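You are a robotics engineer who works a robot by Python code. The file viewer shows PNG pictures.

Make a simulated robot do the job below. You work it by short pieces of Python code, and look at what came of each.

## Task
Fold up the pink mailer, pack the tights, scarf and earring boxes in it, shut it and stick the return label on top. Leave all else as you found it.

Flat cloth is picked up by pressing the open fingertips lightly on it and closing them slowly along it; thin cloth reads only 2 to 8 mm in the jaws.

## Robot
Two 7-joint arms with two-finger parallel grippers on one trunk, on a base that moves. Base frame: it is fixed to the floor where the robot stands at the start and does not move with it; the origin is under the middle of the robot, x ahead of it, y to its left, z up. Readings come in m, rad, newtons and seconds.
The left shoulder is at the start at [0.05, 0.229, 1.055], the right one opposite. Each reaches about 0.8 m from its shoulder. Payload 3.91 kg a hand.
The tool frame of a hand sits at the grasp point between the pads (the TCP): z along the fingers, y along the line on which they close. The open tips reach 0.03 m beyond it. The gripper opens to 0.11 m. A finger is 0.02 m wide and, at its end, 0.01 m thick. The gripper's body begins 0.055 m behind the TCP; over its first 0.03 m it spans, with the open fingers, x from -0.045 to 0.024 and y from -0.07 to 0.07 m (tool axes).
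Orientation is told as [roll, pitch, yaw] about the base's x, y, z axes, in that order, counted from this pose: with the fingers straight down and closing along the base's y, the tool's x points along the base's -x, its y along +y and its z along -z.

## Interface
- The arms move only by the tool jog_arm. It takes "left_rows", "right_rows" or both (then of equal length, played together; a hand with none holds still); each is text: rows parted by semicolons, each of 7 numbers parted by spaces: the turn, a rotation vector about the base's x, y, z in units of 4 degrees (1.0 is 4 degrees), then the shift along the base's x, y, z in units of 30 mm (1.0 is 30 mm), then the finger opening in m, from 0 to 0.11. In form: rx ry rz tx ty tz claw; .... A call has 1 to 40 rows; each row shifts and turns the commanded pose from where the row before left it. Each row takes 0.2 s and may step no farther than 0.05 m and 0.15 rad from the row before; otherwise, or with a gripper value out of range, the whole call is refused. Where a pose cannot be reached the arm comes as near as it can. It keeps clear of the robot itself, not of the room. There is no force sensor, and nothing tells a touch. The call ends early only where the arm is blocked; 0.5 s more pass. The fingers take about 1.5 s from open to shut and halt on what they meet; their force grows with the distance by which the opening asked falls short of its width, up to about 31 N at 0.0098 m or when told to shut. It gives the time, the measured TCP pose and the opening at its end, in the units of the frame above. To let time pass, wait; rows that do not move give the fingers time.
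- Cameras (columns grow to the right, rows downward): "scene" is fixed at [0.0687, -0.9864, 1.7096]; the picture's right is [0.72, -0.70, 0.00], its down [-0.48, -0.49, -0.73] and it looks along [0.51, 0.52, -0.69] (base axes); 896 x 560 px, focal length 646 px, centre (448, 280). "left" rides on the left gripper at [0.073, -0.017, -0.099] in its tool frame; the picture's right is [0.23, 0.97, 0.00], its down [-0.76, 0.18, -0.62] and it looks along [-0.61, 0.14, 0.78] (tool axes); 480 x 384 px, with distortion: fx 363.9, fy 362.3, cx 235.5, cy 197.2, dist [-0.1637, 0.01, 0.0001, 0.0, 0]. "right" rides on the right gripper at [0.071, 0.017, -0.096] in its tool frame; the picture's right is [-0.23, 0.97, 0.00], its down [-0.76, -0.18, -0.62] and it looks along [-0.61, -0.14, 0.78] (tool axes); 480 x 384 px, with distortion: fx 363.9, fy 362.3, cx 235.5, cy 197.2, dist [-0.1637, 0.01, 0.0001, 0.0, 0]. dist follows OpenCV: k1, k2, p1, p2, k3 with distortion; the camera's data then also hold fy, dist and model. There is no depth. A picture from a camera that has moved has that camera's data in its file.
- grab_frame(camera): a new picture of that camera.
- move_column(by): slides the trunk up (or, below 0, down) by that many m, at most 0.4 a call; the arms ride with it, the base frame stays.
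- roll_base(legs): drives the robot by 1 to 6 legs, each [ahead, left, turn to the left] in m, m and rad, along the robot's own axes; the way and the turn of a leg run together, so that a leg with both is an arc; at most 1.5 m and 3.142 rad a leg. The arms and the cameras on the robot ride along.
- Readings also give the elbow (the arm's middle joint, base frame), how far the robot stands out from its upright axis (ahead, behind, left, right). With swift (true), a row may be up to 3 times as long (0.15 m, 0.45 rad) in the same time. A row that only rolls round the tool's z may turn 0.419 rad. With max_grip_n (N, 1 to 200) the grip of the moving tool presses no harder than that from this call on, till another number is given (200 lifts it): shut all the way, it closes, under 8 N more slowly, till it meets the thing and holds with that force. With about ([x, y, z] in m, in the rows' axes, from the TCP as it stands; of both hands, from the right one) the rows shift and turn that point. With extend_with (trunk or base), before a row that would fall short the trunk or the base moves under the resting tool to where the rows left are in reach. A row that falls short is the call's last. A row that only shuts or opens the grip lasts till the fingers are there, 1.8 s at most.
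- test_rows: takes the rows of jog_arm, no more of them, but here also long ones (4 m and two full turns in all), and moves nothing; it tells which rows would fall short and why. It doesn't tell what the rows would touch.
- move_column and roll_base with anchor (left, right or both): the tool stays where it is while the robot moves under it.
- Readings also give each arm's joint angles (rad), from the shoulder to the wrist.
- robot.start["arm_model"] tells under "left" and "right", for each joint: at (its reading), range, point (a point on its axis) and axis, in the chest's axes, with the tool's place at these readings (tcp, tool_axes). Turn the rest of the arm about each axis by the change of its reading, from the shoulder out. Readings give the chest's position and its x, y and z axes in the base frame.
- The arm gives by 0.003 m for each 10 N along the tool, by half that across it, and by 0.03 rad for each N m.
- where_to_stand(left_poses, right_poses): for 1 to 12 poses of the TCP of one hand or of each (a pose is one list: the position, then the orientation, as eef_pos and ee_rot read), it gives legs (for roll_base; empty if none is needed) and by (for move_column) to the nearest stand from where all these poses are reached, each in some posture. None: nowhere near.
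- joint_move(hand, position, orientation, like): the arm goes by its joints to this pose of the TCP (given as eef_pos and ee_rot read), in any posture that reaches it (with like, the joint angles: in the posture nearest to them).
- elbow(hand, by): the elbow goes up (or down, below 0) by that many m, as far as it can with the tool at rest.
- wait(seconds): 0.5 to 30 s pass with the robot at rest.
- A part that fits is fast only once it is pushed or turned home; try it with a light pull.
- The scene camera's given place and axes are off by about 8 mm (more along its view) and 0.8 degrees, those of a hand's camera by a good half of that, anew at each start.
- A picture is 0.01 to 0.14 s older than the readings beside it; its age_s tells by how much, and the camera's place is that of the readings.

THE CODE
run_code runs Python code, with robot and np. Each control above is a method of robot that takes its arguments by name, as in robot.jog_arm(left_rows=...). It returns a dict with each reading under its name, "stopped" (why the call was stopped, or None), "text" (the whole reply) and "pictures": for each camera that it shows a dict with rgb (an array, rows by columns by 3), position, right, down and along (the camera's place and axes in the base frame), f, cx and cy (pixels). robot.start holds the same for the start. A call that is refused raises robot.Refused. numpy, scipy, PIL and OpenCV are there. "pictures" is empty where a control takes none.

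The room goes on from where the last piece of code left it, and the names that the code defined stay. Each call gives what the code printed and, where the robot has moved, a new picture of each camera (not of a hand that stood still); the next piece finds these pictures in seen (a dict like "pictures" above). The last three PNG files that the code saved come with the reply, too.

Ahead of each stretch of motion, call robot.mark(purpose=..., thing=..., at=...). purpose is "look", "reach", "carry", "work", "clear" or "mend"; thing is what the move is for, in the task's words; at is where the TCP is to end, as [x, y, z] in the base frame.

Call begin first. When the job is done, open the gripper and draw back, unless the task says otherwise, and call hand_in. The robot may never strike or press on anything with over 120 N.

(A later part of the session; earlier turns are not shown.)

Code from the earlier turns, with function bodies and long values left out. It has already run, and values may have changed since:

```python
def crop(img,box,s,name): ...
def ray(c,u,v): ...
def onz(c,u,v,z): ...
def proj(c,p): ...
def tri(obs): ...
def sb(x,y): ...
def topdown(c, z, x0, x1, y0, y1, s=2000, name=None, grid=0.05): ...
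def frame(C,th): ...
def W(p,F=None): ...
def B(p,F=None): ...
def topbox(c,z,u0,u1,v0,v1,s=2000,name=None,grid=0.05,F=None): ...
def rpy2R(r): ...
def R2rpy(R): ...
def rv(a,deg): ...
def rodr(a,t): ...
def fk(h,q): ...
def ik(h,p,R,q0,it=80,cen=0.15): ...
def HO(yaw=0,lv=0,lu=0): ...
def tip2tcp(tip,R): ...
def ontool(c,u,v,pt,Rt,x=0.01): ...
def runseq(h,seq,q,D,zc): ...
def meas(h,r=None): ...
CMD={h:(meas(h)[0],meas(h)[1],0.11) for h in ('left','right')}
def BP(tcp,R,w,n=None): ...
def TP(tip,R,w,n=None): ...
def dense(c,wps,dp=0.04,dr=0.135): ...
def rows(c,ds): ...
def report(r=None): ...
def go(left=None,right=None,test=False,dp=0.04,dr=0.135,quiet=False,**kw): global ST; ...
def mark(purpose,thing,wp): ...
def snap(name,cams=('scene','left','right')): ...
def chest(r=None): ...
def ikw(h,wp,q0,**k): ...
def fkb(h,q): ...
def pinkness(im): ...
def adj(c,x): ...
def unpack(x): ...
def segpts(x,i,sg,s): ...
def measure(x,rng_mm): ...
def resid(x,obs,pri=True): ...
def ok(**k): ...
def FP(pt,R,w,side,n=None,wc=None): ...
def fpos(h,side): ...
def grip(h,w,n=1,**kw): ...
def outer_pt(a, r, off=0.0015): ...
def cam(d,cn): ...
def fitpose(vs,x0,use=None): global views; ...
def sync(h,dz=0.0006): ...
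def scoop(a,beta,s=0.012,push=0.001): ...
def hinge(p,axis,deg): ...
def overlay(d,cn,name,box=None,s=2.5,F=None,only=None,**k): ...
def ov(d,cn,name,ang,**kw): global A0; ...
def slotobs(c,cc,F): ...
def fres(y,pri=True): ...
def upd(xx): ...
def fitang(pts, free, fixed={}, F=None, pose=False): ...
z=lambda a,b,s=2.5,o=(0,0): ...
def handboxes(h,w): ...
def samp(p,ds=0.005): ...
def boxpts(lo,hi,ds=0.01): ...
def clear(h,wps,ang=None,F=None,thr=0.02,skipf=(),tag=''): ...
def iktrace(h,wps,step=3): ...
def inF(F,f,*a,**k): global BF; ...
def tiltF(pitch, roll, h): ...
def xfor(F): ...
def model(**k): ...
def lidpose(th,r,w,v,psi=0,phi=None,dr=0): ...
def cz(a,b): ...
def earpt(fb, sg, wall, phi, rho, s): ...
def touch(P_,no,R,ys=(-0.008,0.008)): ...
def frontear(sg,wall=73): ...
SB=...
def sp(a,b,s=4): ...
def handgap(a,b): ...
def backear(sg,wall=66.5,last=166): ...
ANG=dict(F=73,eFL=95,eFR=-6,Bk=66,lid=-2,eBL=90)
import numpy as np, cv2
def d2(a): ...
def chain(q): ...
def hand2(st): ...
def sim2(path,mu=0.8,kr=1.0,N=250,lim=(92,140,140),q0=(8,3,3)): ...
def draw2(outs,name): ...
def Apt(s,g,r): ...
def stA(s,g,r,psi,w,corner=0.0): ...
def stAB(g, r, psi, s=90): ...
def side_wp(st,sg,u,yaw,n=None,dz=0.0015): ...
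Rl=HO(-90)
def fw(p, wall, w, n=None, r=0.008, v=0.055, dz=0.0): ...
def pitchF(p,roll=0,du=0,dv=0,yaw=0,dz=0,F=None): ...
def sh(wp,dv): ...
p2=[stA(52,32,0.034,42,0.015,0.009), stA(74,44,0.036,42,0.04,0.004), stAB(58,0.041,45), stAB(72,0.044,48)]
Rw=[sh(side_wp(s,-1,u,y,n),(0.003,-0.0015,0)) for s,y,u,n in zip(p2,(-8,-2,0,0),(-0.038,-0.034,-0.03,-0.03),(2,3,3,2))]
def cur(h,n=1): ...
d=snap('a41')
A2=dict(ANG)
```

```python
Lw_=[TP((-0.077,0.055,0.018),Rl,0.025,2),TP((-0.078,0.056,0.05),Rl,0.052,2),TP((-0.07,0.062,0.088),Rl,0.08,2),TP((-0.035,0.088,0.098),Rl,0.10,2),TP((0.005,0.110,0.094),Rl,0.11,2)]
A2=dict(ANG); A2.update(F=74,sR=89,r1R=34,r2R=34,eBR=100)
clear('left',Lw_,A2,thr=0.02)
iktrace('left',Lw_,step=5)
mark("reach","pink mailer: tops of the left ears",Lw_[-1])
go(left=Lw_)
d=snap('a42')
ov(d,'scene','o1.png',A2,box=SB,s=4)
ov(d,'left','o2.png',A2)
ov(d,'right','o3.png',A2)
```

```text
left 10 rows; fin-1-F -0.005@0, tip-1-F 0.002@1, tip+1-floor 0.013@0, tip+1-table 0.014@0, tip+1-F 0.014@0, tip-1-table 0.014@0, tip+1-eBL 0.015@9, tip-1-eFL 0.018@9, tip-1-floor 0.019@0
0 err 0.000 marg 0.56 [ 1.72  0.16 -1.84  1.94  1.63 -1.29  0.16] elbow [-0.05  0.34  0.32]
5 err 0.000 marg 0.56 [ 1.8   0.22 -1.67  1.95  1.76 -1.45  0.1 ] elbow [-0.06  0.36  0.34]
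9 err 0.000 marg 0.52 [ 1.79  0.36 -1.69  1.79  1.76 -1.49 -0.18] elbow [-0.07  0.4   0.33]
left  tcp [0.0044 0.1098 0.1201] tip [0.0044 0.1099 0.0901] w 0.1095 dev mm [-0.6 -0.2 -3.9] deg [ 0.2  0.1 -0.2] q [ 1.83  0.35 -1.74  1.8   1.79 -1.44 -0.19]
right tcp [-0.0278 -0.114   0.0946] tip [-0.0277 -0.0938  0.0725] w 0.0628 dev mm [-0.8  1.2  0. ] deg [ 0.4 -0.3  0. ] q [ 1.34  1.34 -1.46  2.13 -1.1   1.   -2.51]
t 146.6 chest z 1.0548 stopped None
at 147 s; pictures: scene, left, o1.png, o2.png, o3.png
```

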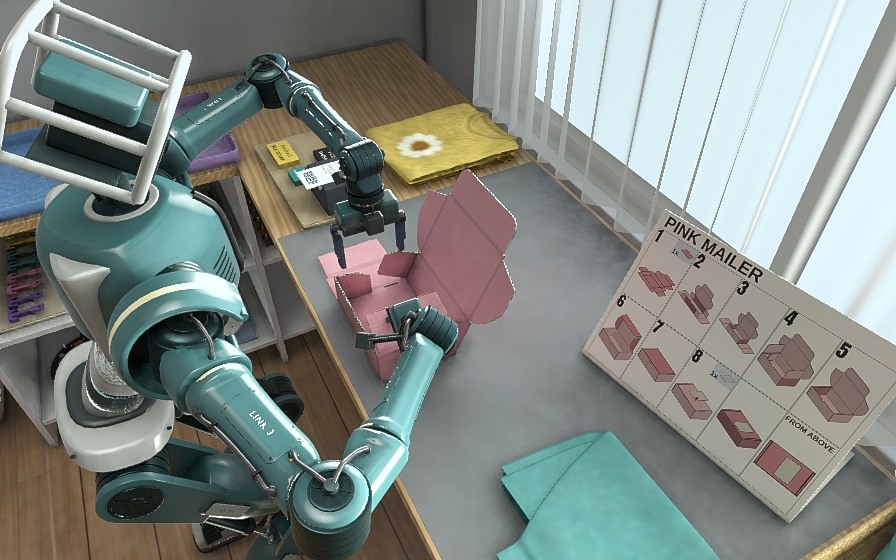

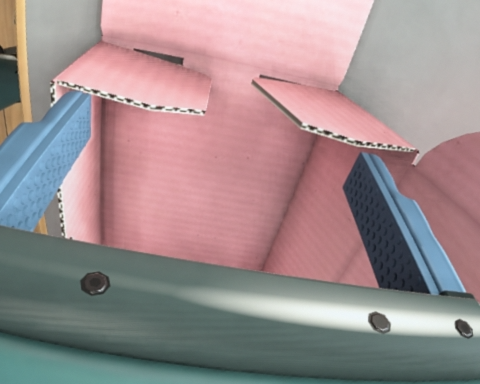

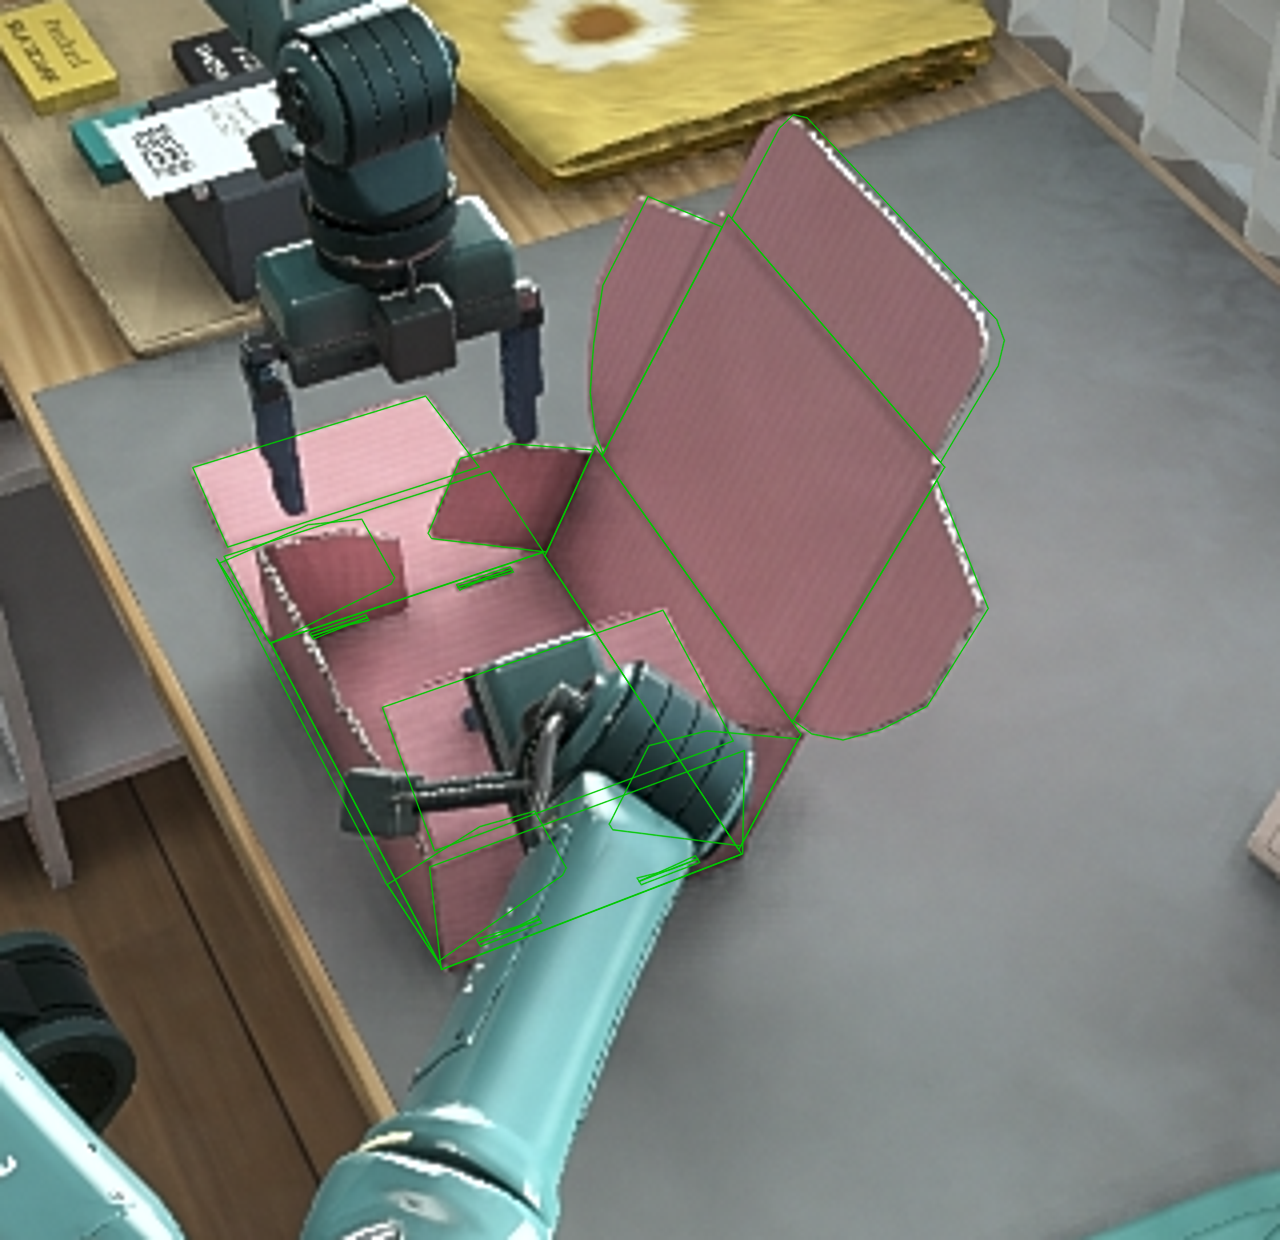

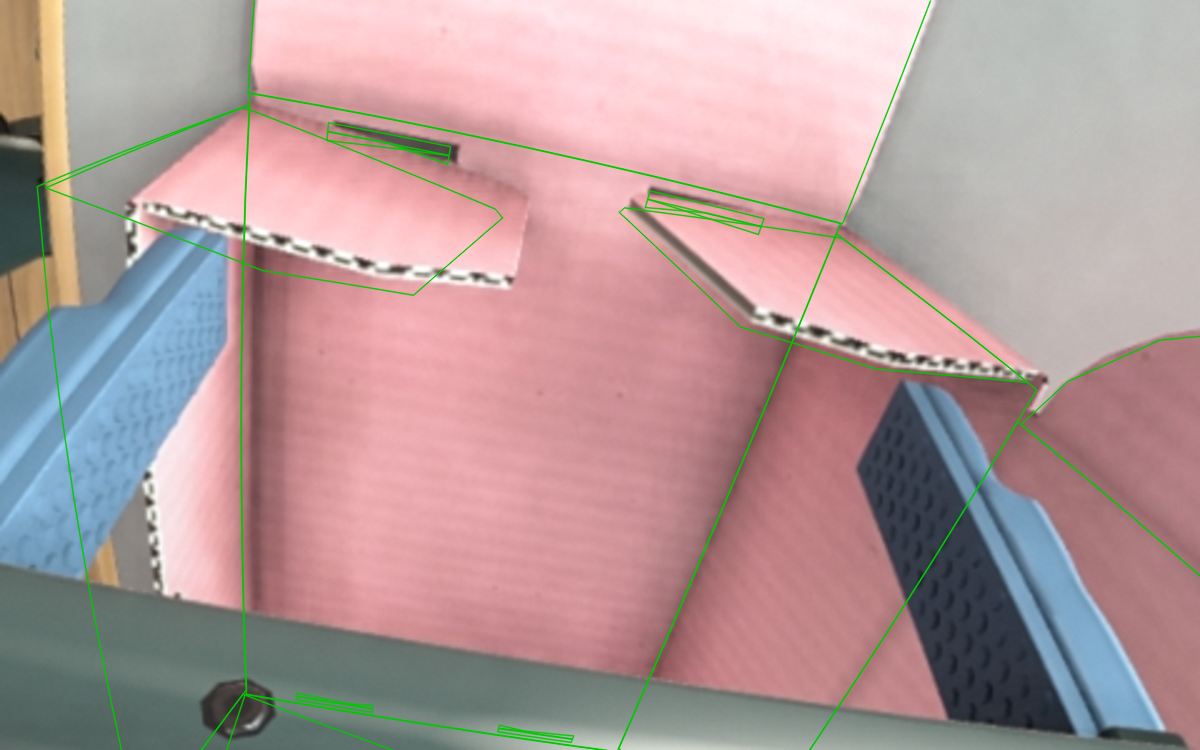

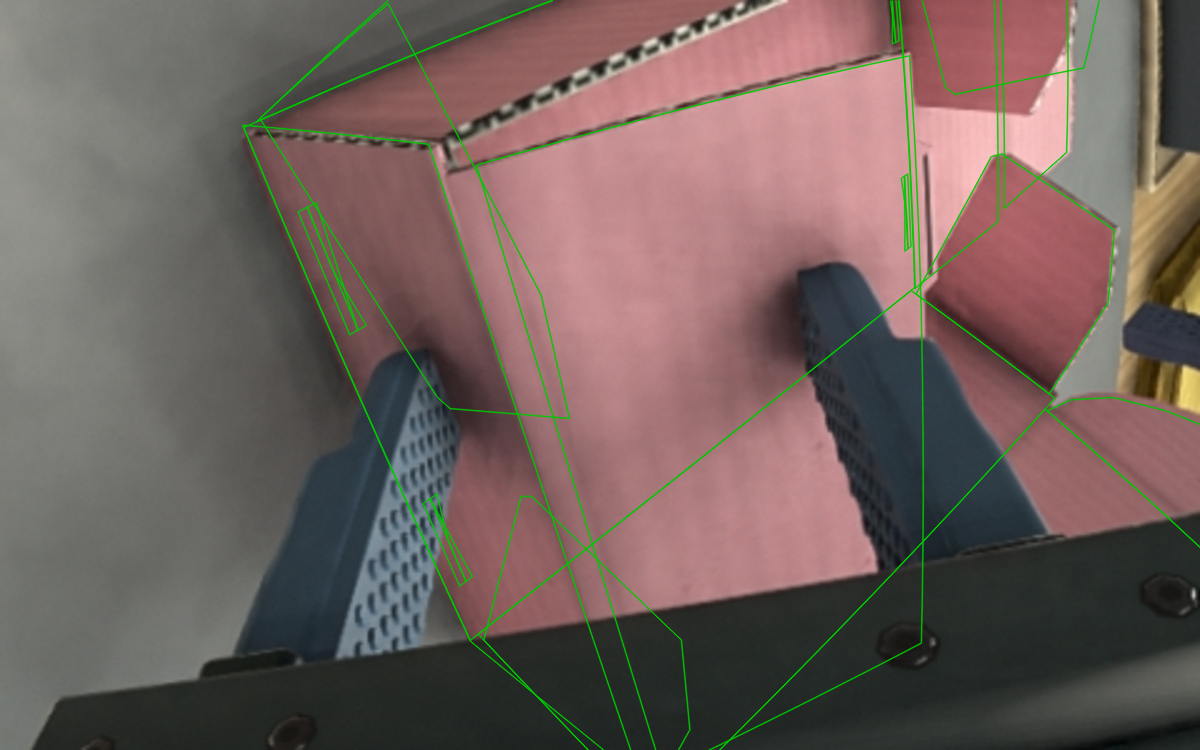

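```python
Lw_=[TP((0.0055,0.115,0.083),Rl,0.11,1),TP((0.0055,0.115,0.0775),Rl,0.11,1),TP((-0.0005,0.115,0.0745),Rl,0.098,2),TP((-0.006,0.115,0.070),Rl,0.0875,2),TP((-0.011,0.115,0.063),Rl,0.078,2)]
mark("work","pink mailer: draw the back wall upright",Lw_[-1])
go(left=Lw_)
d=snap('a43')
A2.update(F=90,Bk=88,eBR=92)
ov(d,'scene','o1.png',A2,box=SB,s=4)
ov(d,'left','o2.png',A2)
ov(d,'right','o3.png',A2)
```

```text
left  tcp [-0.0082  0.1145  0.101 ] tip [-0.0083  0.1143  0.071 ] w 0.0769 dev mm [ 2.8 -0.5  8. ] deg [-0.5  0.2  0.3] q [ 1.82  0.37 -1.78  1.86  1.77 -1.39 -0.14]
right tcp [-0.0286 -0.1153  0.093 ] tip [-0.0286 -0.0951  0.0709] w 0.0624 dev mm [-1.6 -0.1 -1.6] deg [ 0.3 -0.2 -0. ] q [ 1.34  1.34 -1.45  2.14 -1.1   1.   -2.51]
t 148.4 chest z 1.0522 stopped None
at 148 s; pictures: scene, left, o1.png, o2.png, o3.png
```

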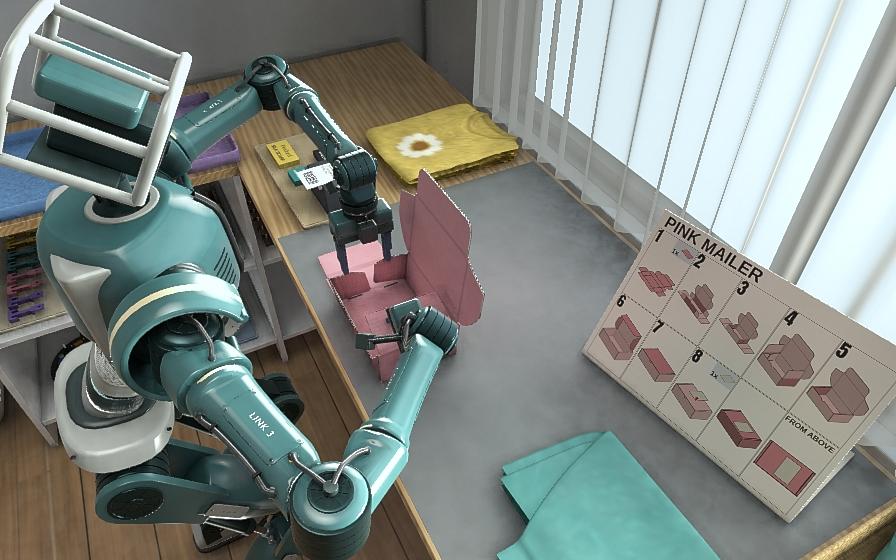

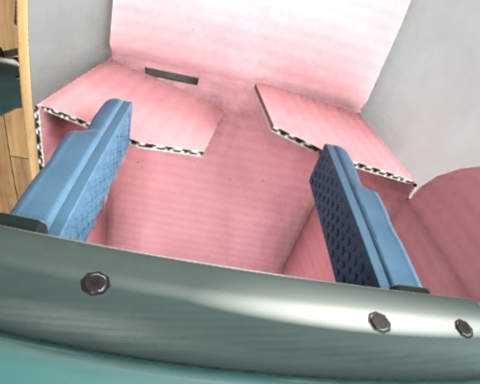

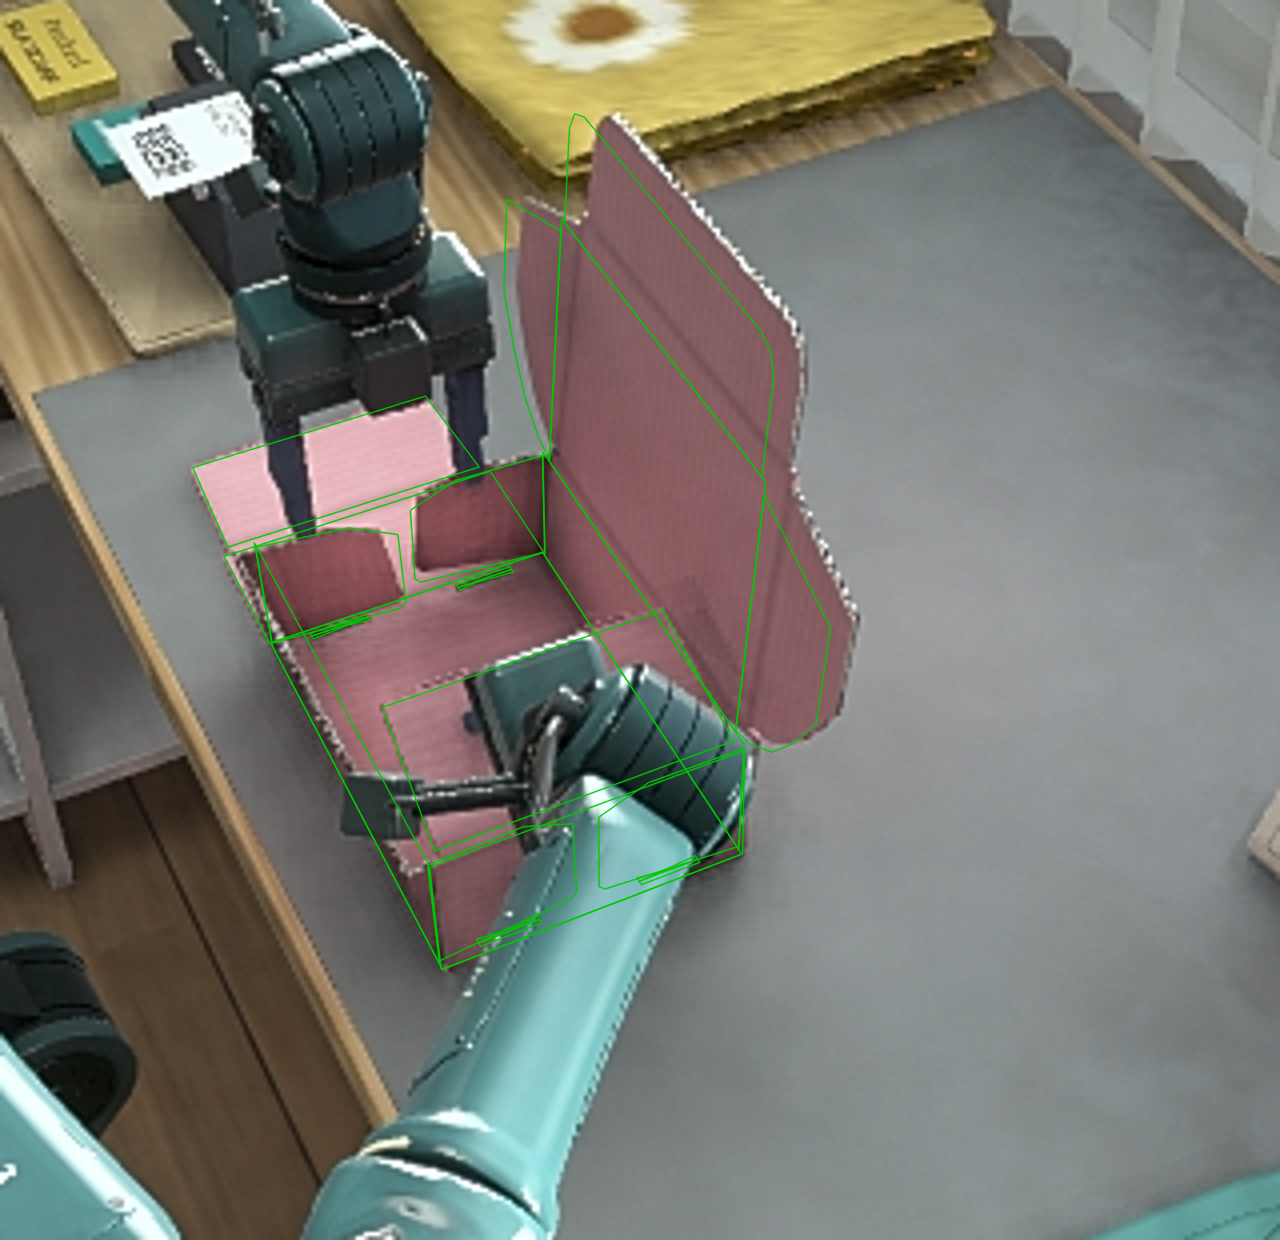

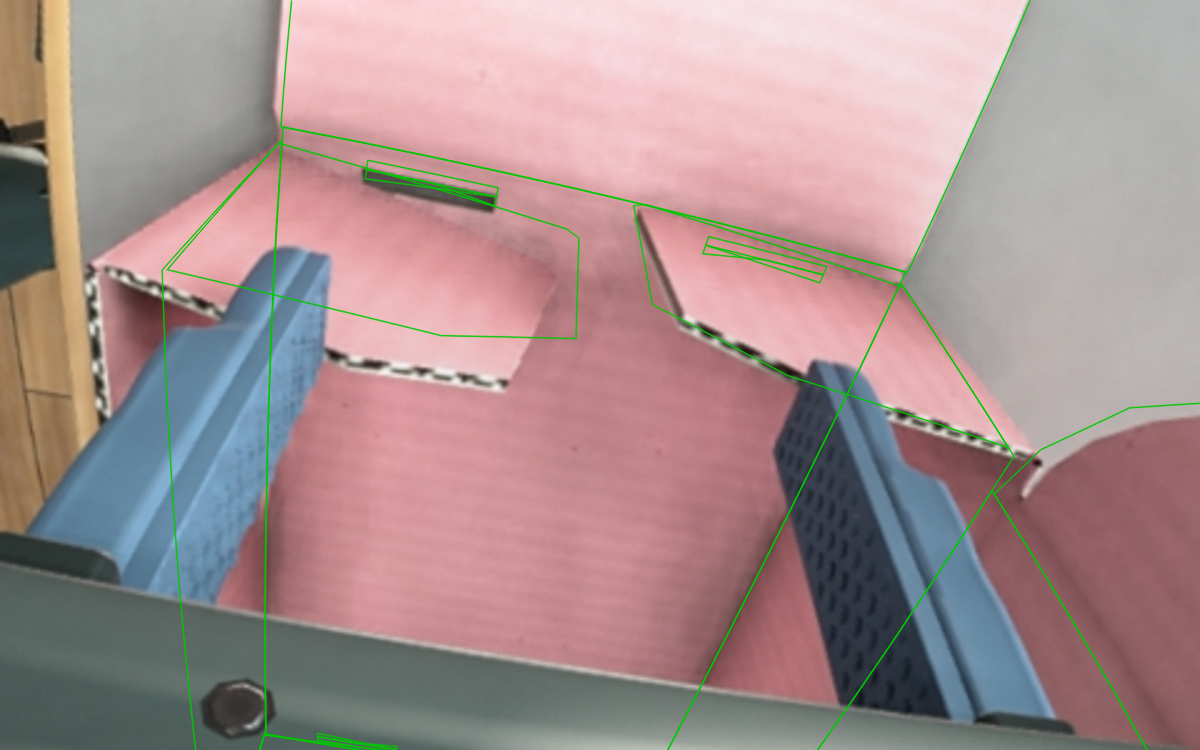

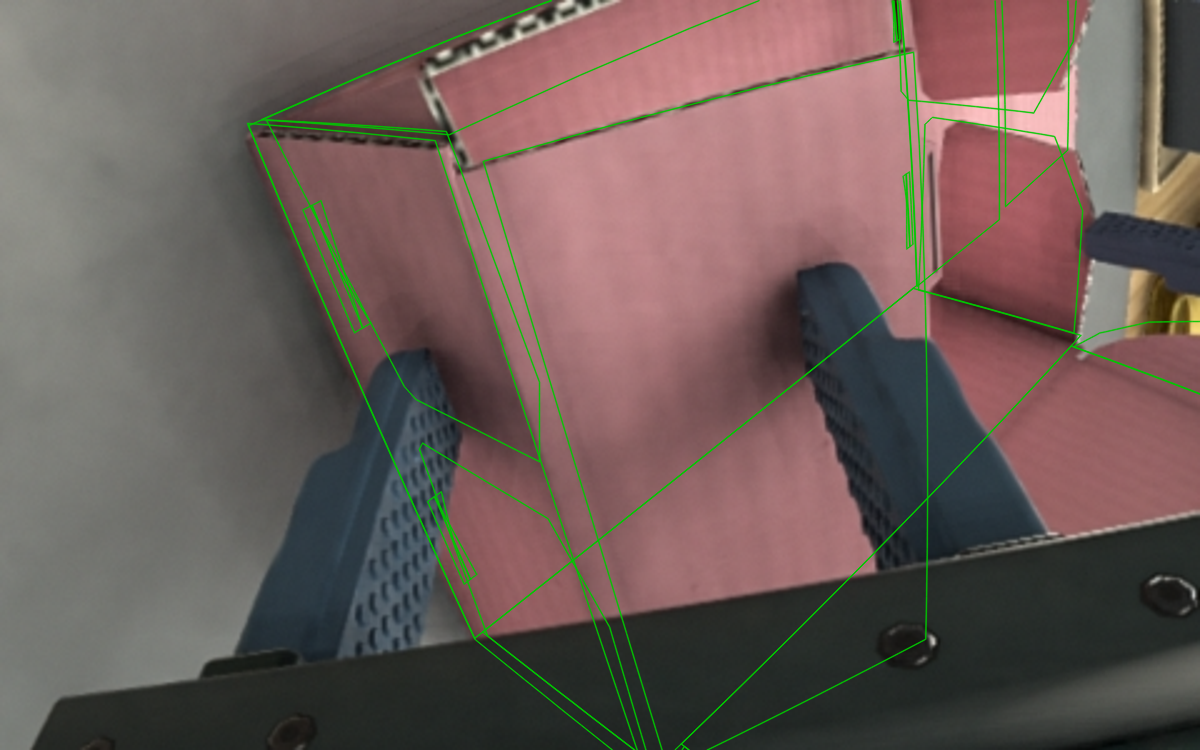

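```python
Lw_=[TP((-0.010,0.1145,0.0595),Rl,0.059,3)]
go(left=Lw_)
d=snap('a44')
A2.update(F=88,Bk=88,eBR=90,eFL=100,eBL=88)
ov(d,'scene','o1.png',A2,box=SB,s=4)
ov(d,'left','o2.png',A2)
ov(d,'right','o3.png',A2)
```

```text
left  tcp [-0.0081  0.1145  0.0991] tip [-0.0081  0.1142  0.0691] w 0.0576 dev mm [ 1.9 -0.   9.6] deg [-0.5 -0.   0.1] q [ 1.81  0.37 -1.78  1.86  1.76 -1.38 -0.14]
right tcp [-0.0289 -0.1157  0.0929] tip [-0.0288 -0.0955  0.0708] w 0.0622 dev mm [-1.9 -0.5 -1.7] deg [ 0.3 -0.3 -0.1] q [ 1.35  1.34 -1.45  2.14 -1.1   1.   -2.5 ]
t 149.2 chest z 1.0519 stopped None
at 149 s; pictures: scene, left, o1.png, o2.png, o3.png
```

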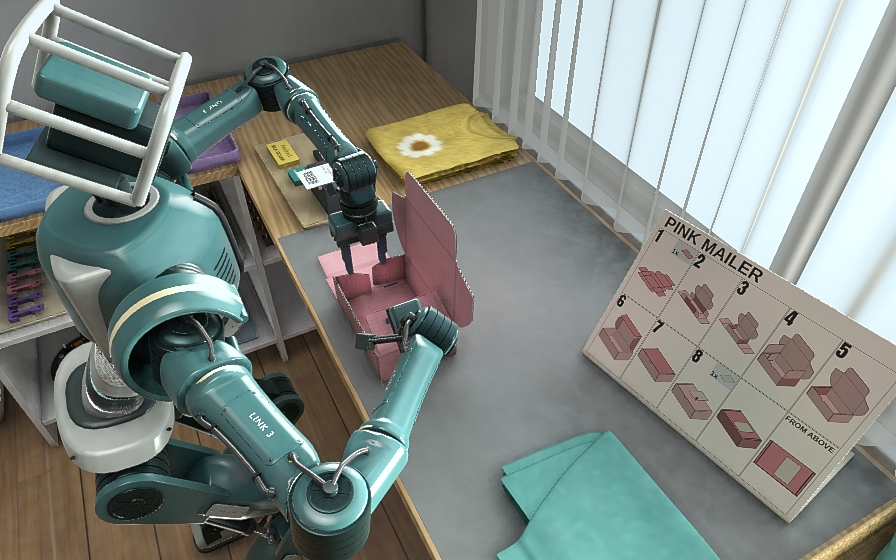

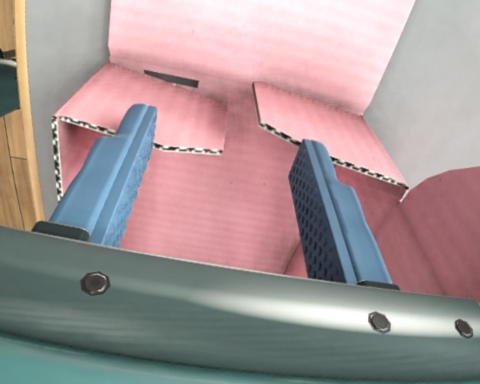

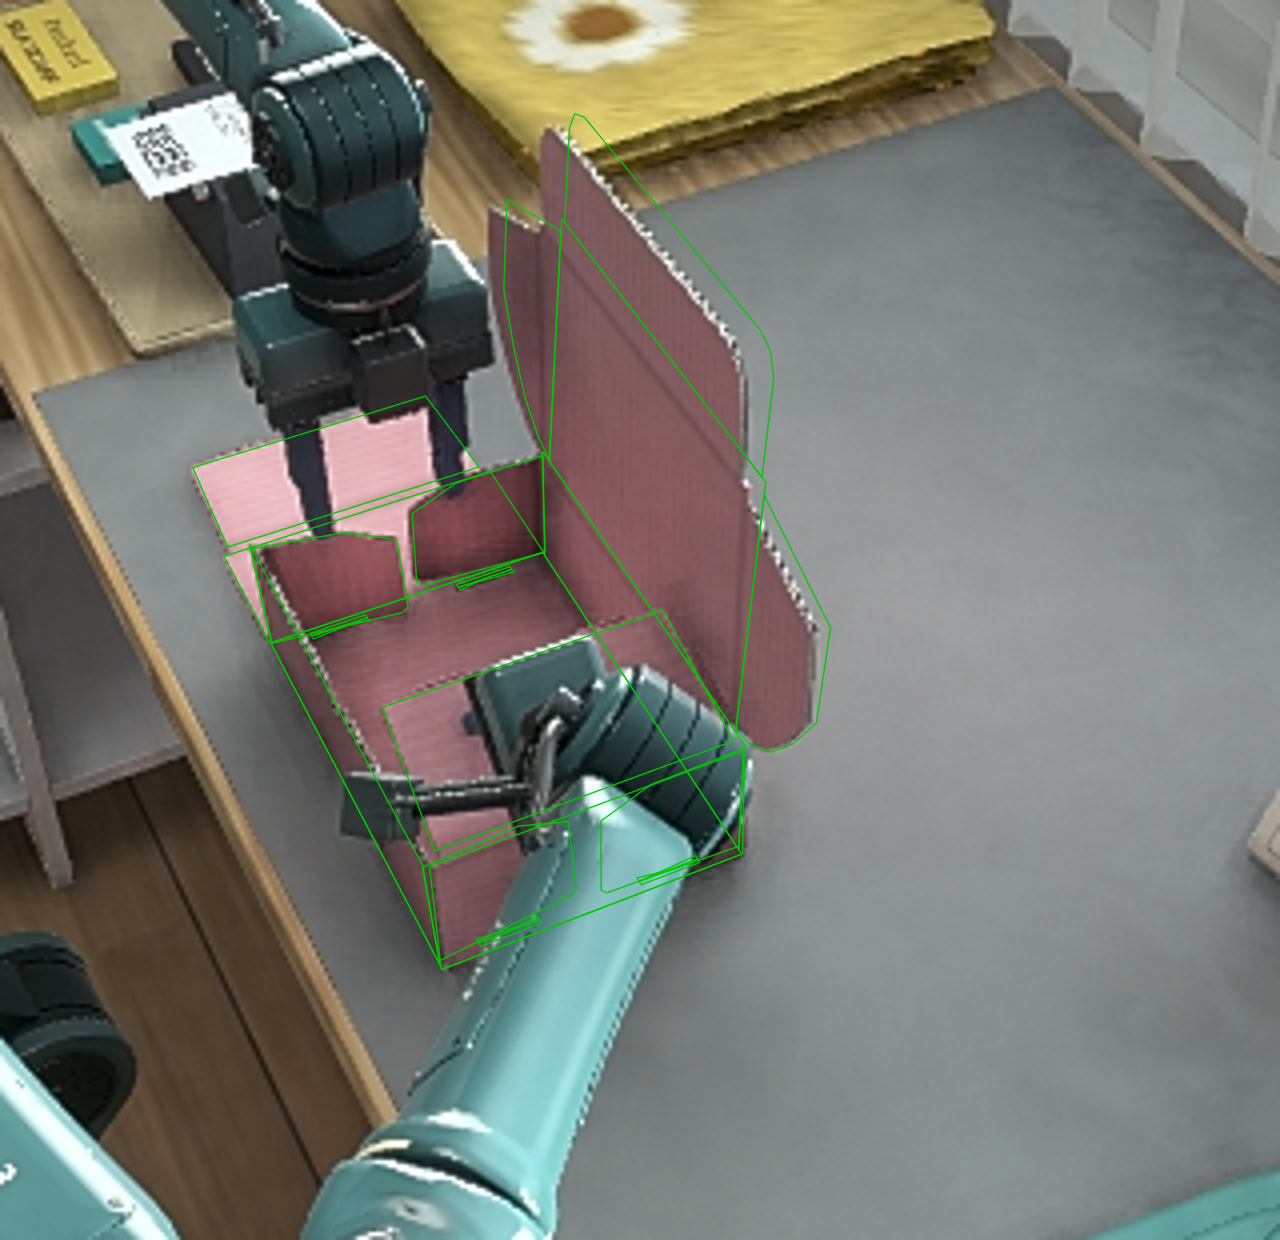

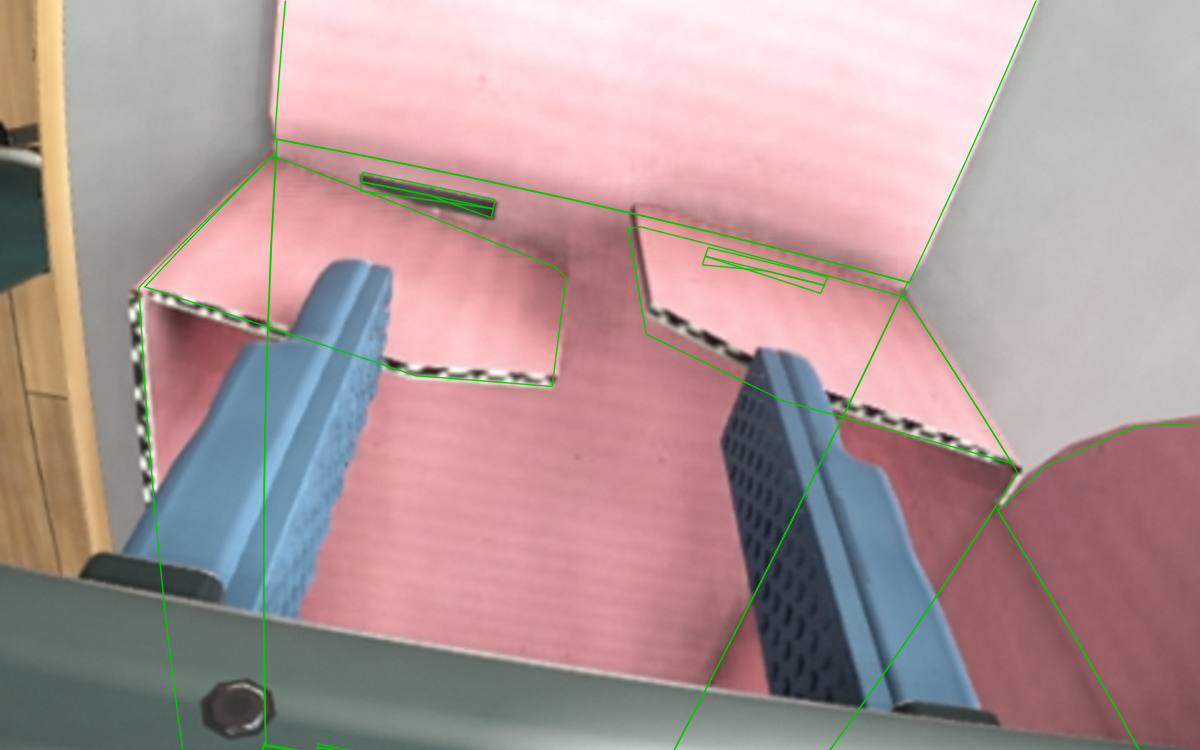

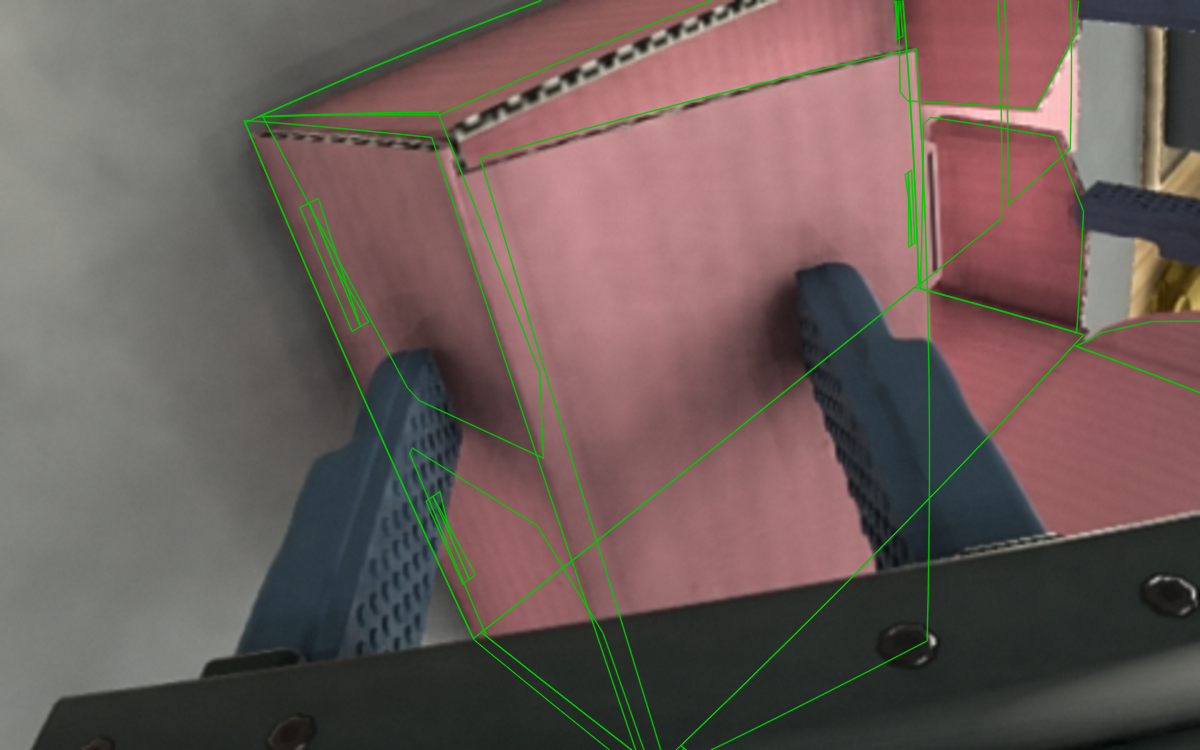

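```python
p3=[stAB(95,0.045,54),stAB(120,0.045,64),stAB(148,0.045,77)]
print(np.round(p3,4))
Rw=[sh(side_wp(s,-1,u,0,n),(0.002,0.0,0)) for s,u,n in zip(p3,(-0.03,-0.03,-0.03),(2,3,3))]
A3=dict(A2); A3.update(r1R=74,r2R=74,lid=2)
clear('right',Rw,A3,thr=0.025); print(handgap(cur('left'),Rw[-1]))
mark("work","pink mailer: roll the right inner wall",Rw[-1])
go(right=Rw)
d=snap('a45')
ov(d,'scene','o1.png',A3,box=SB,s=4)
ov(d,'right','o3.png',A3)
```

```text
[[ 0.0241  0.055  54.      0.0626]
 [ 0.0218  0.0424 64.      0.0512]
 [ 0.0147  0.0325 77.      0.0328]]
 right 8 rows; tip-1-sR -0.004@5, tip+1-iR 0.002@7, tip-1-eFR 0.003@5, fin-1-sR 0.004@5, fin+1-iR 0.011@7, fin-1-eFR 0.012@5, fin-1-iR 0.015@5, fin+1-eFR 0.016@7, tip-1-iR 0.017@5, tip+1-eFR 0.017@7, fin+1-sR 0.023@7, tip-1-eBR 0.024@7
(np.float64(0.122), 'body', 'body')
left  tcp [-0.0106  0.1138  0.0979] tip [-0.0106  0.1134  0.0679] w 0.0579 dev mm [-0.6 -0.7  8.4] deg [-0.6  0.  -0.1] q [ 1.81  0.37 -1.79  1.87  1.75 -1.38 -0.14]
right tcp [-0.0303 -0.1065  0.0622] tip [-0.0303 -0.0997  0.033 ] w 0.0337 dev mm [-2.3  1.1 -1. ] deg [ 0.1 -0.1  0.1] q [ 1.5   1.08 -1.58  2.19 -1.55  1.32 -2.02]
t 151.2 chest z 1.0535 stopped None
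at 151 s; pictures: scene, right, o1.png, o3.png
```

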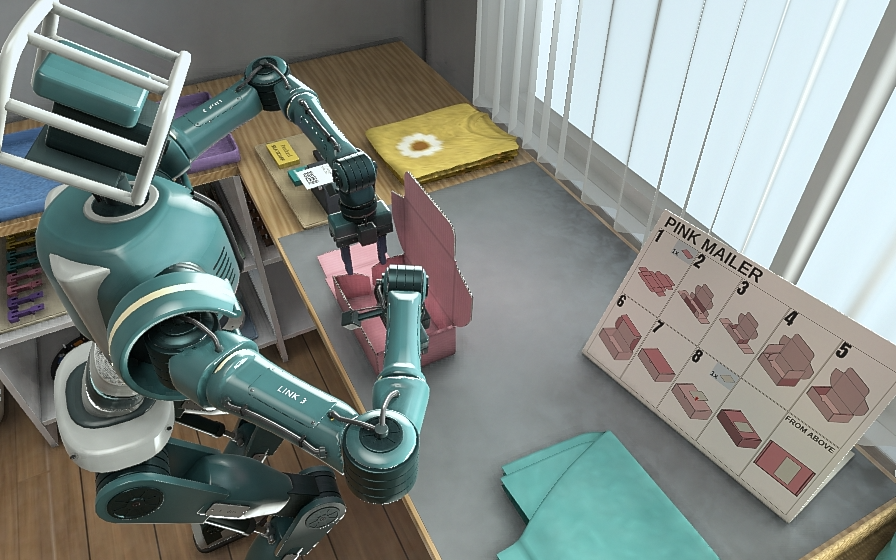

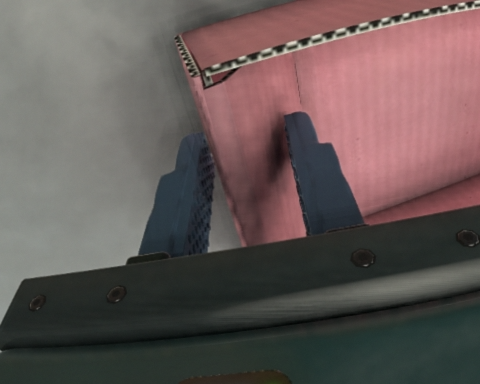

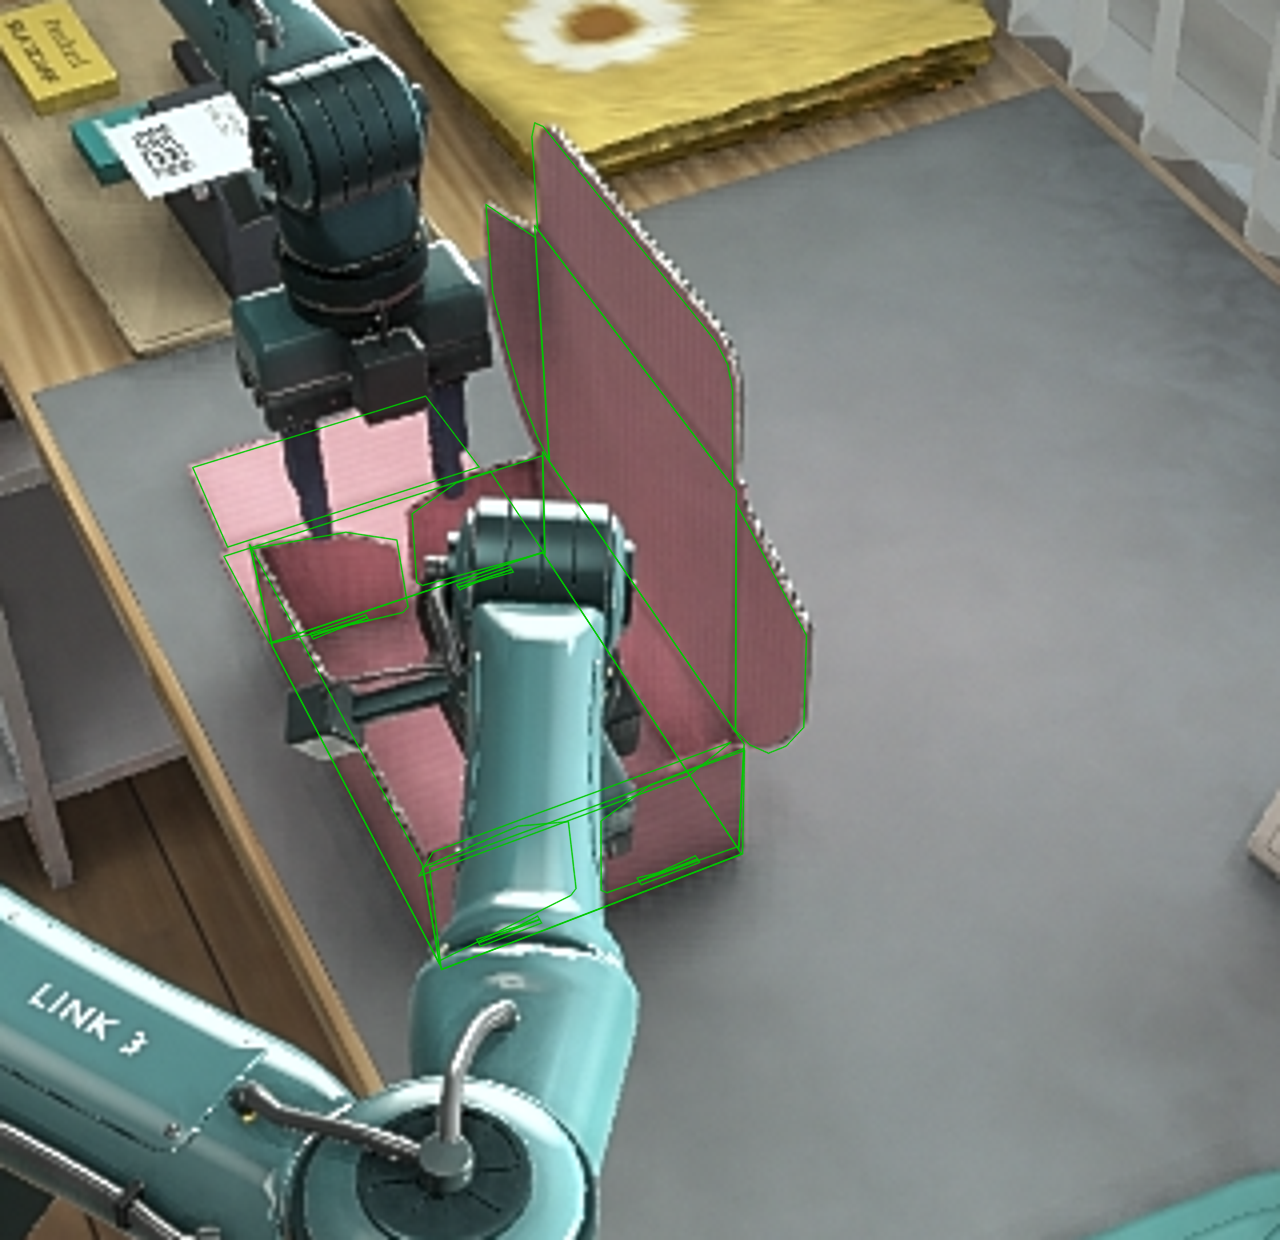

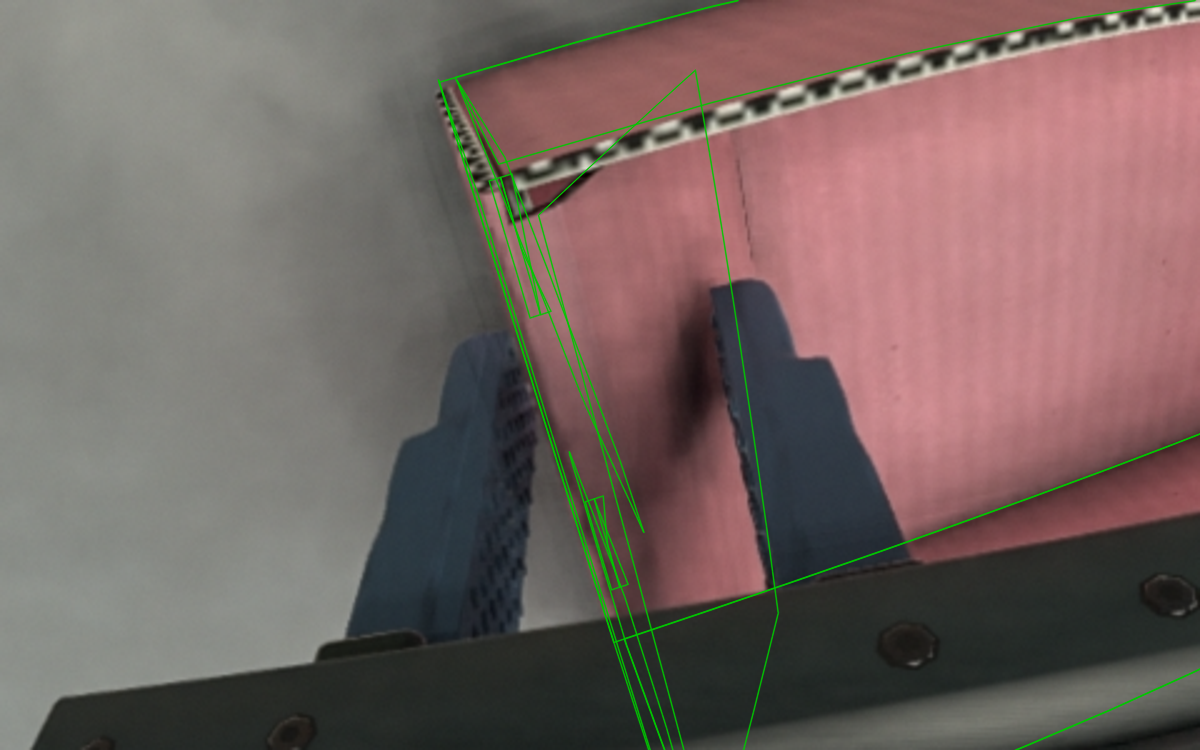

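```python
Rv=HO(0)
Rw=[sh(side_wp(stAB(166,0.045,85),-1,-0.03,0,2),(0.002,-0.0005,0.001)),TP((-0.028,-0.113,0.030),Rv,0.009,2),TP((-0.028,-0.113,0.029),Rv,0.004,2)]
go(right=Rw)
d=snap('a46')
A3.update(r1R=90,r2R=90,sR=90,eFR=90,eBR=90)
ov(d,'right','o3.png',A3)
crop(d['right']['rgb'],(150,20,350,260),5,'c1.png')
```

```text
left  tcp [-0.0112  0.1139  0.0978] tip [-0.0112  0.1135  0.0678] w 0.0583 dev mm [-1.2 -0.6  8.3] deg [-0.7 -0.   0. ] q [ 1.81  0.37 -1.78  1.87  1.75 -1.38 -0.14]
right tcp [-0.0304 -0.1076  0.063 ] tip [-0.0302 -0.1067  0.0331] w 0.0203 dev mm [-2.4  5.4  4. ] deg [ 1.8 -0.3  0.3] q [ 1.58  0.97 -1.65  2.19 -1.6   1.48 -1.9 ]
t 152.6 chest z 1.0516 stopped None
at 153 s; pictures: scene, right, o3.png, c1.png
```

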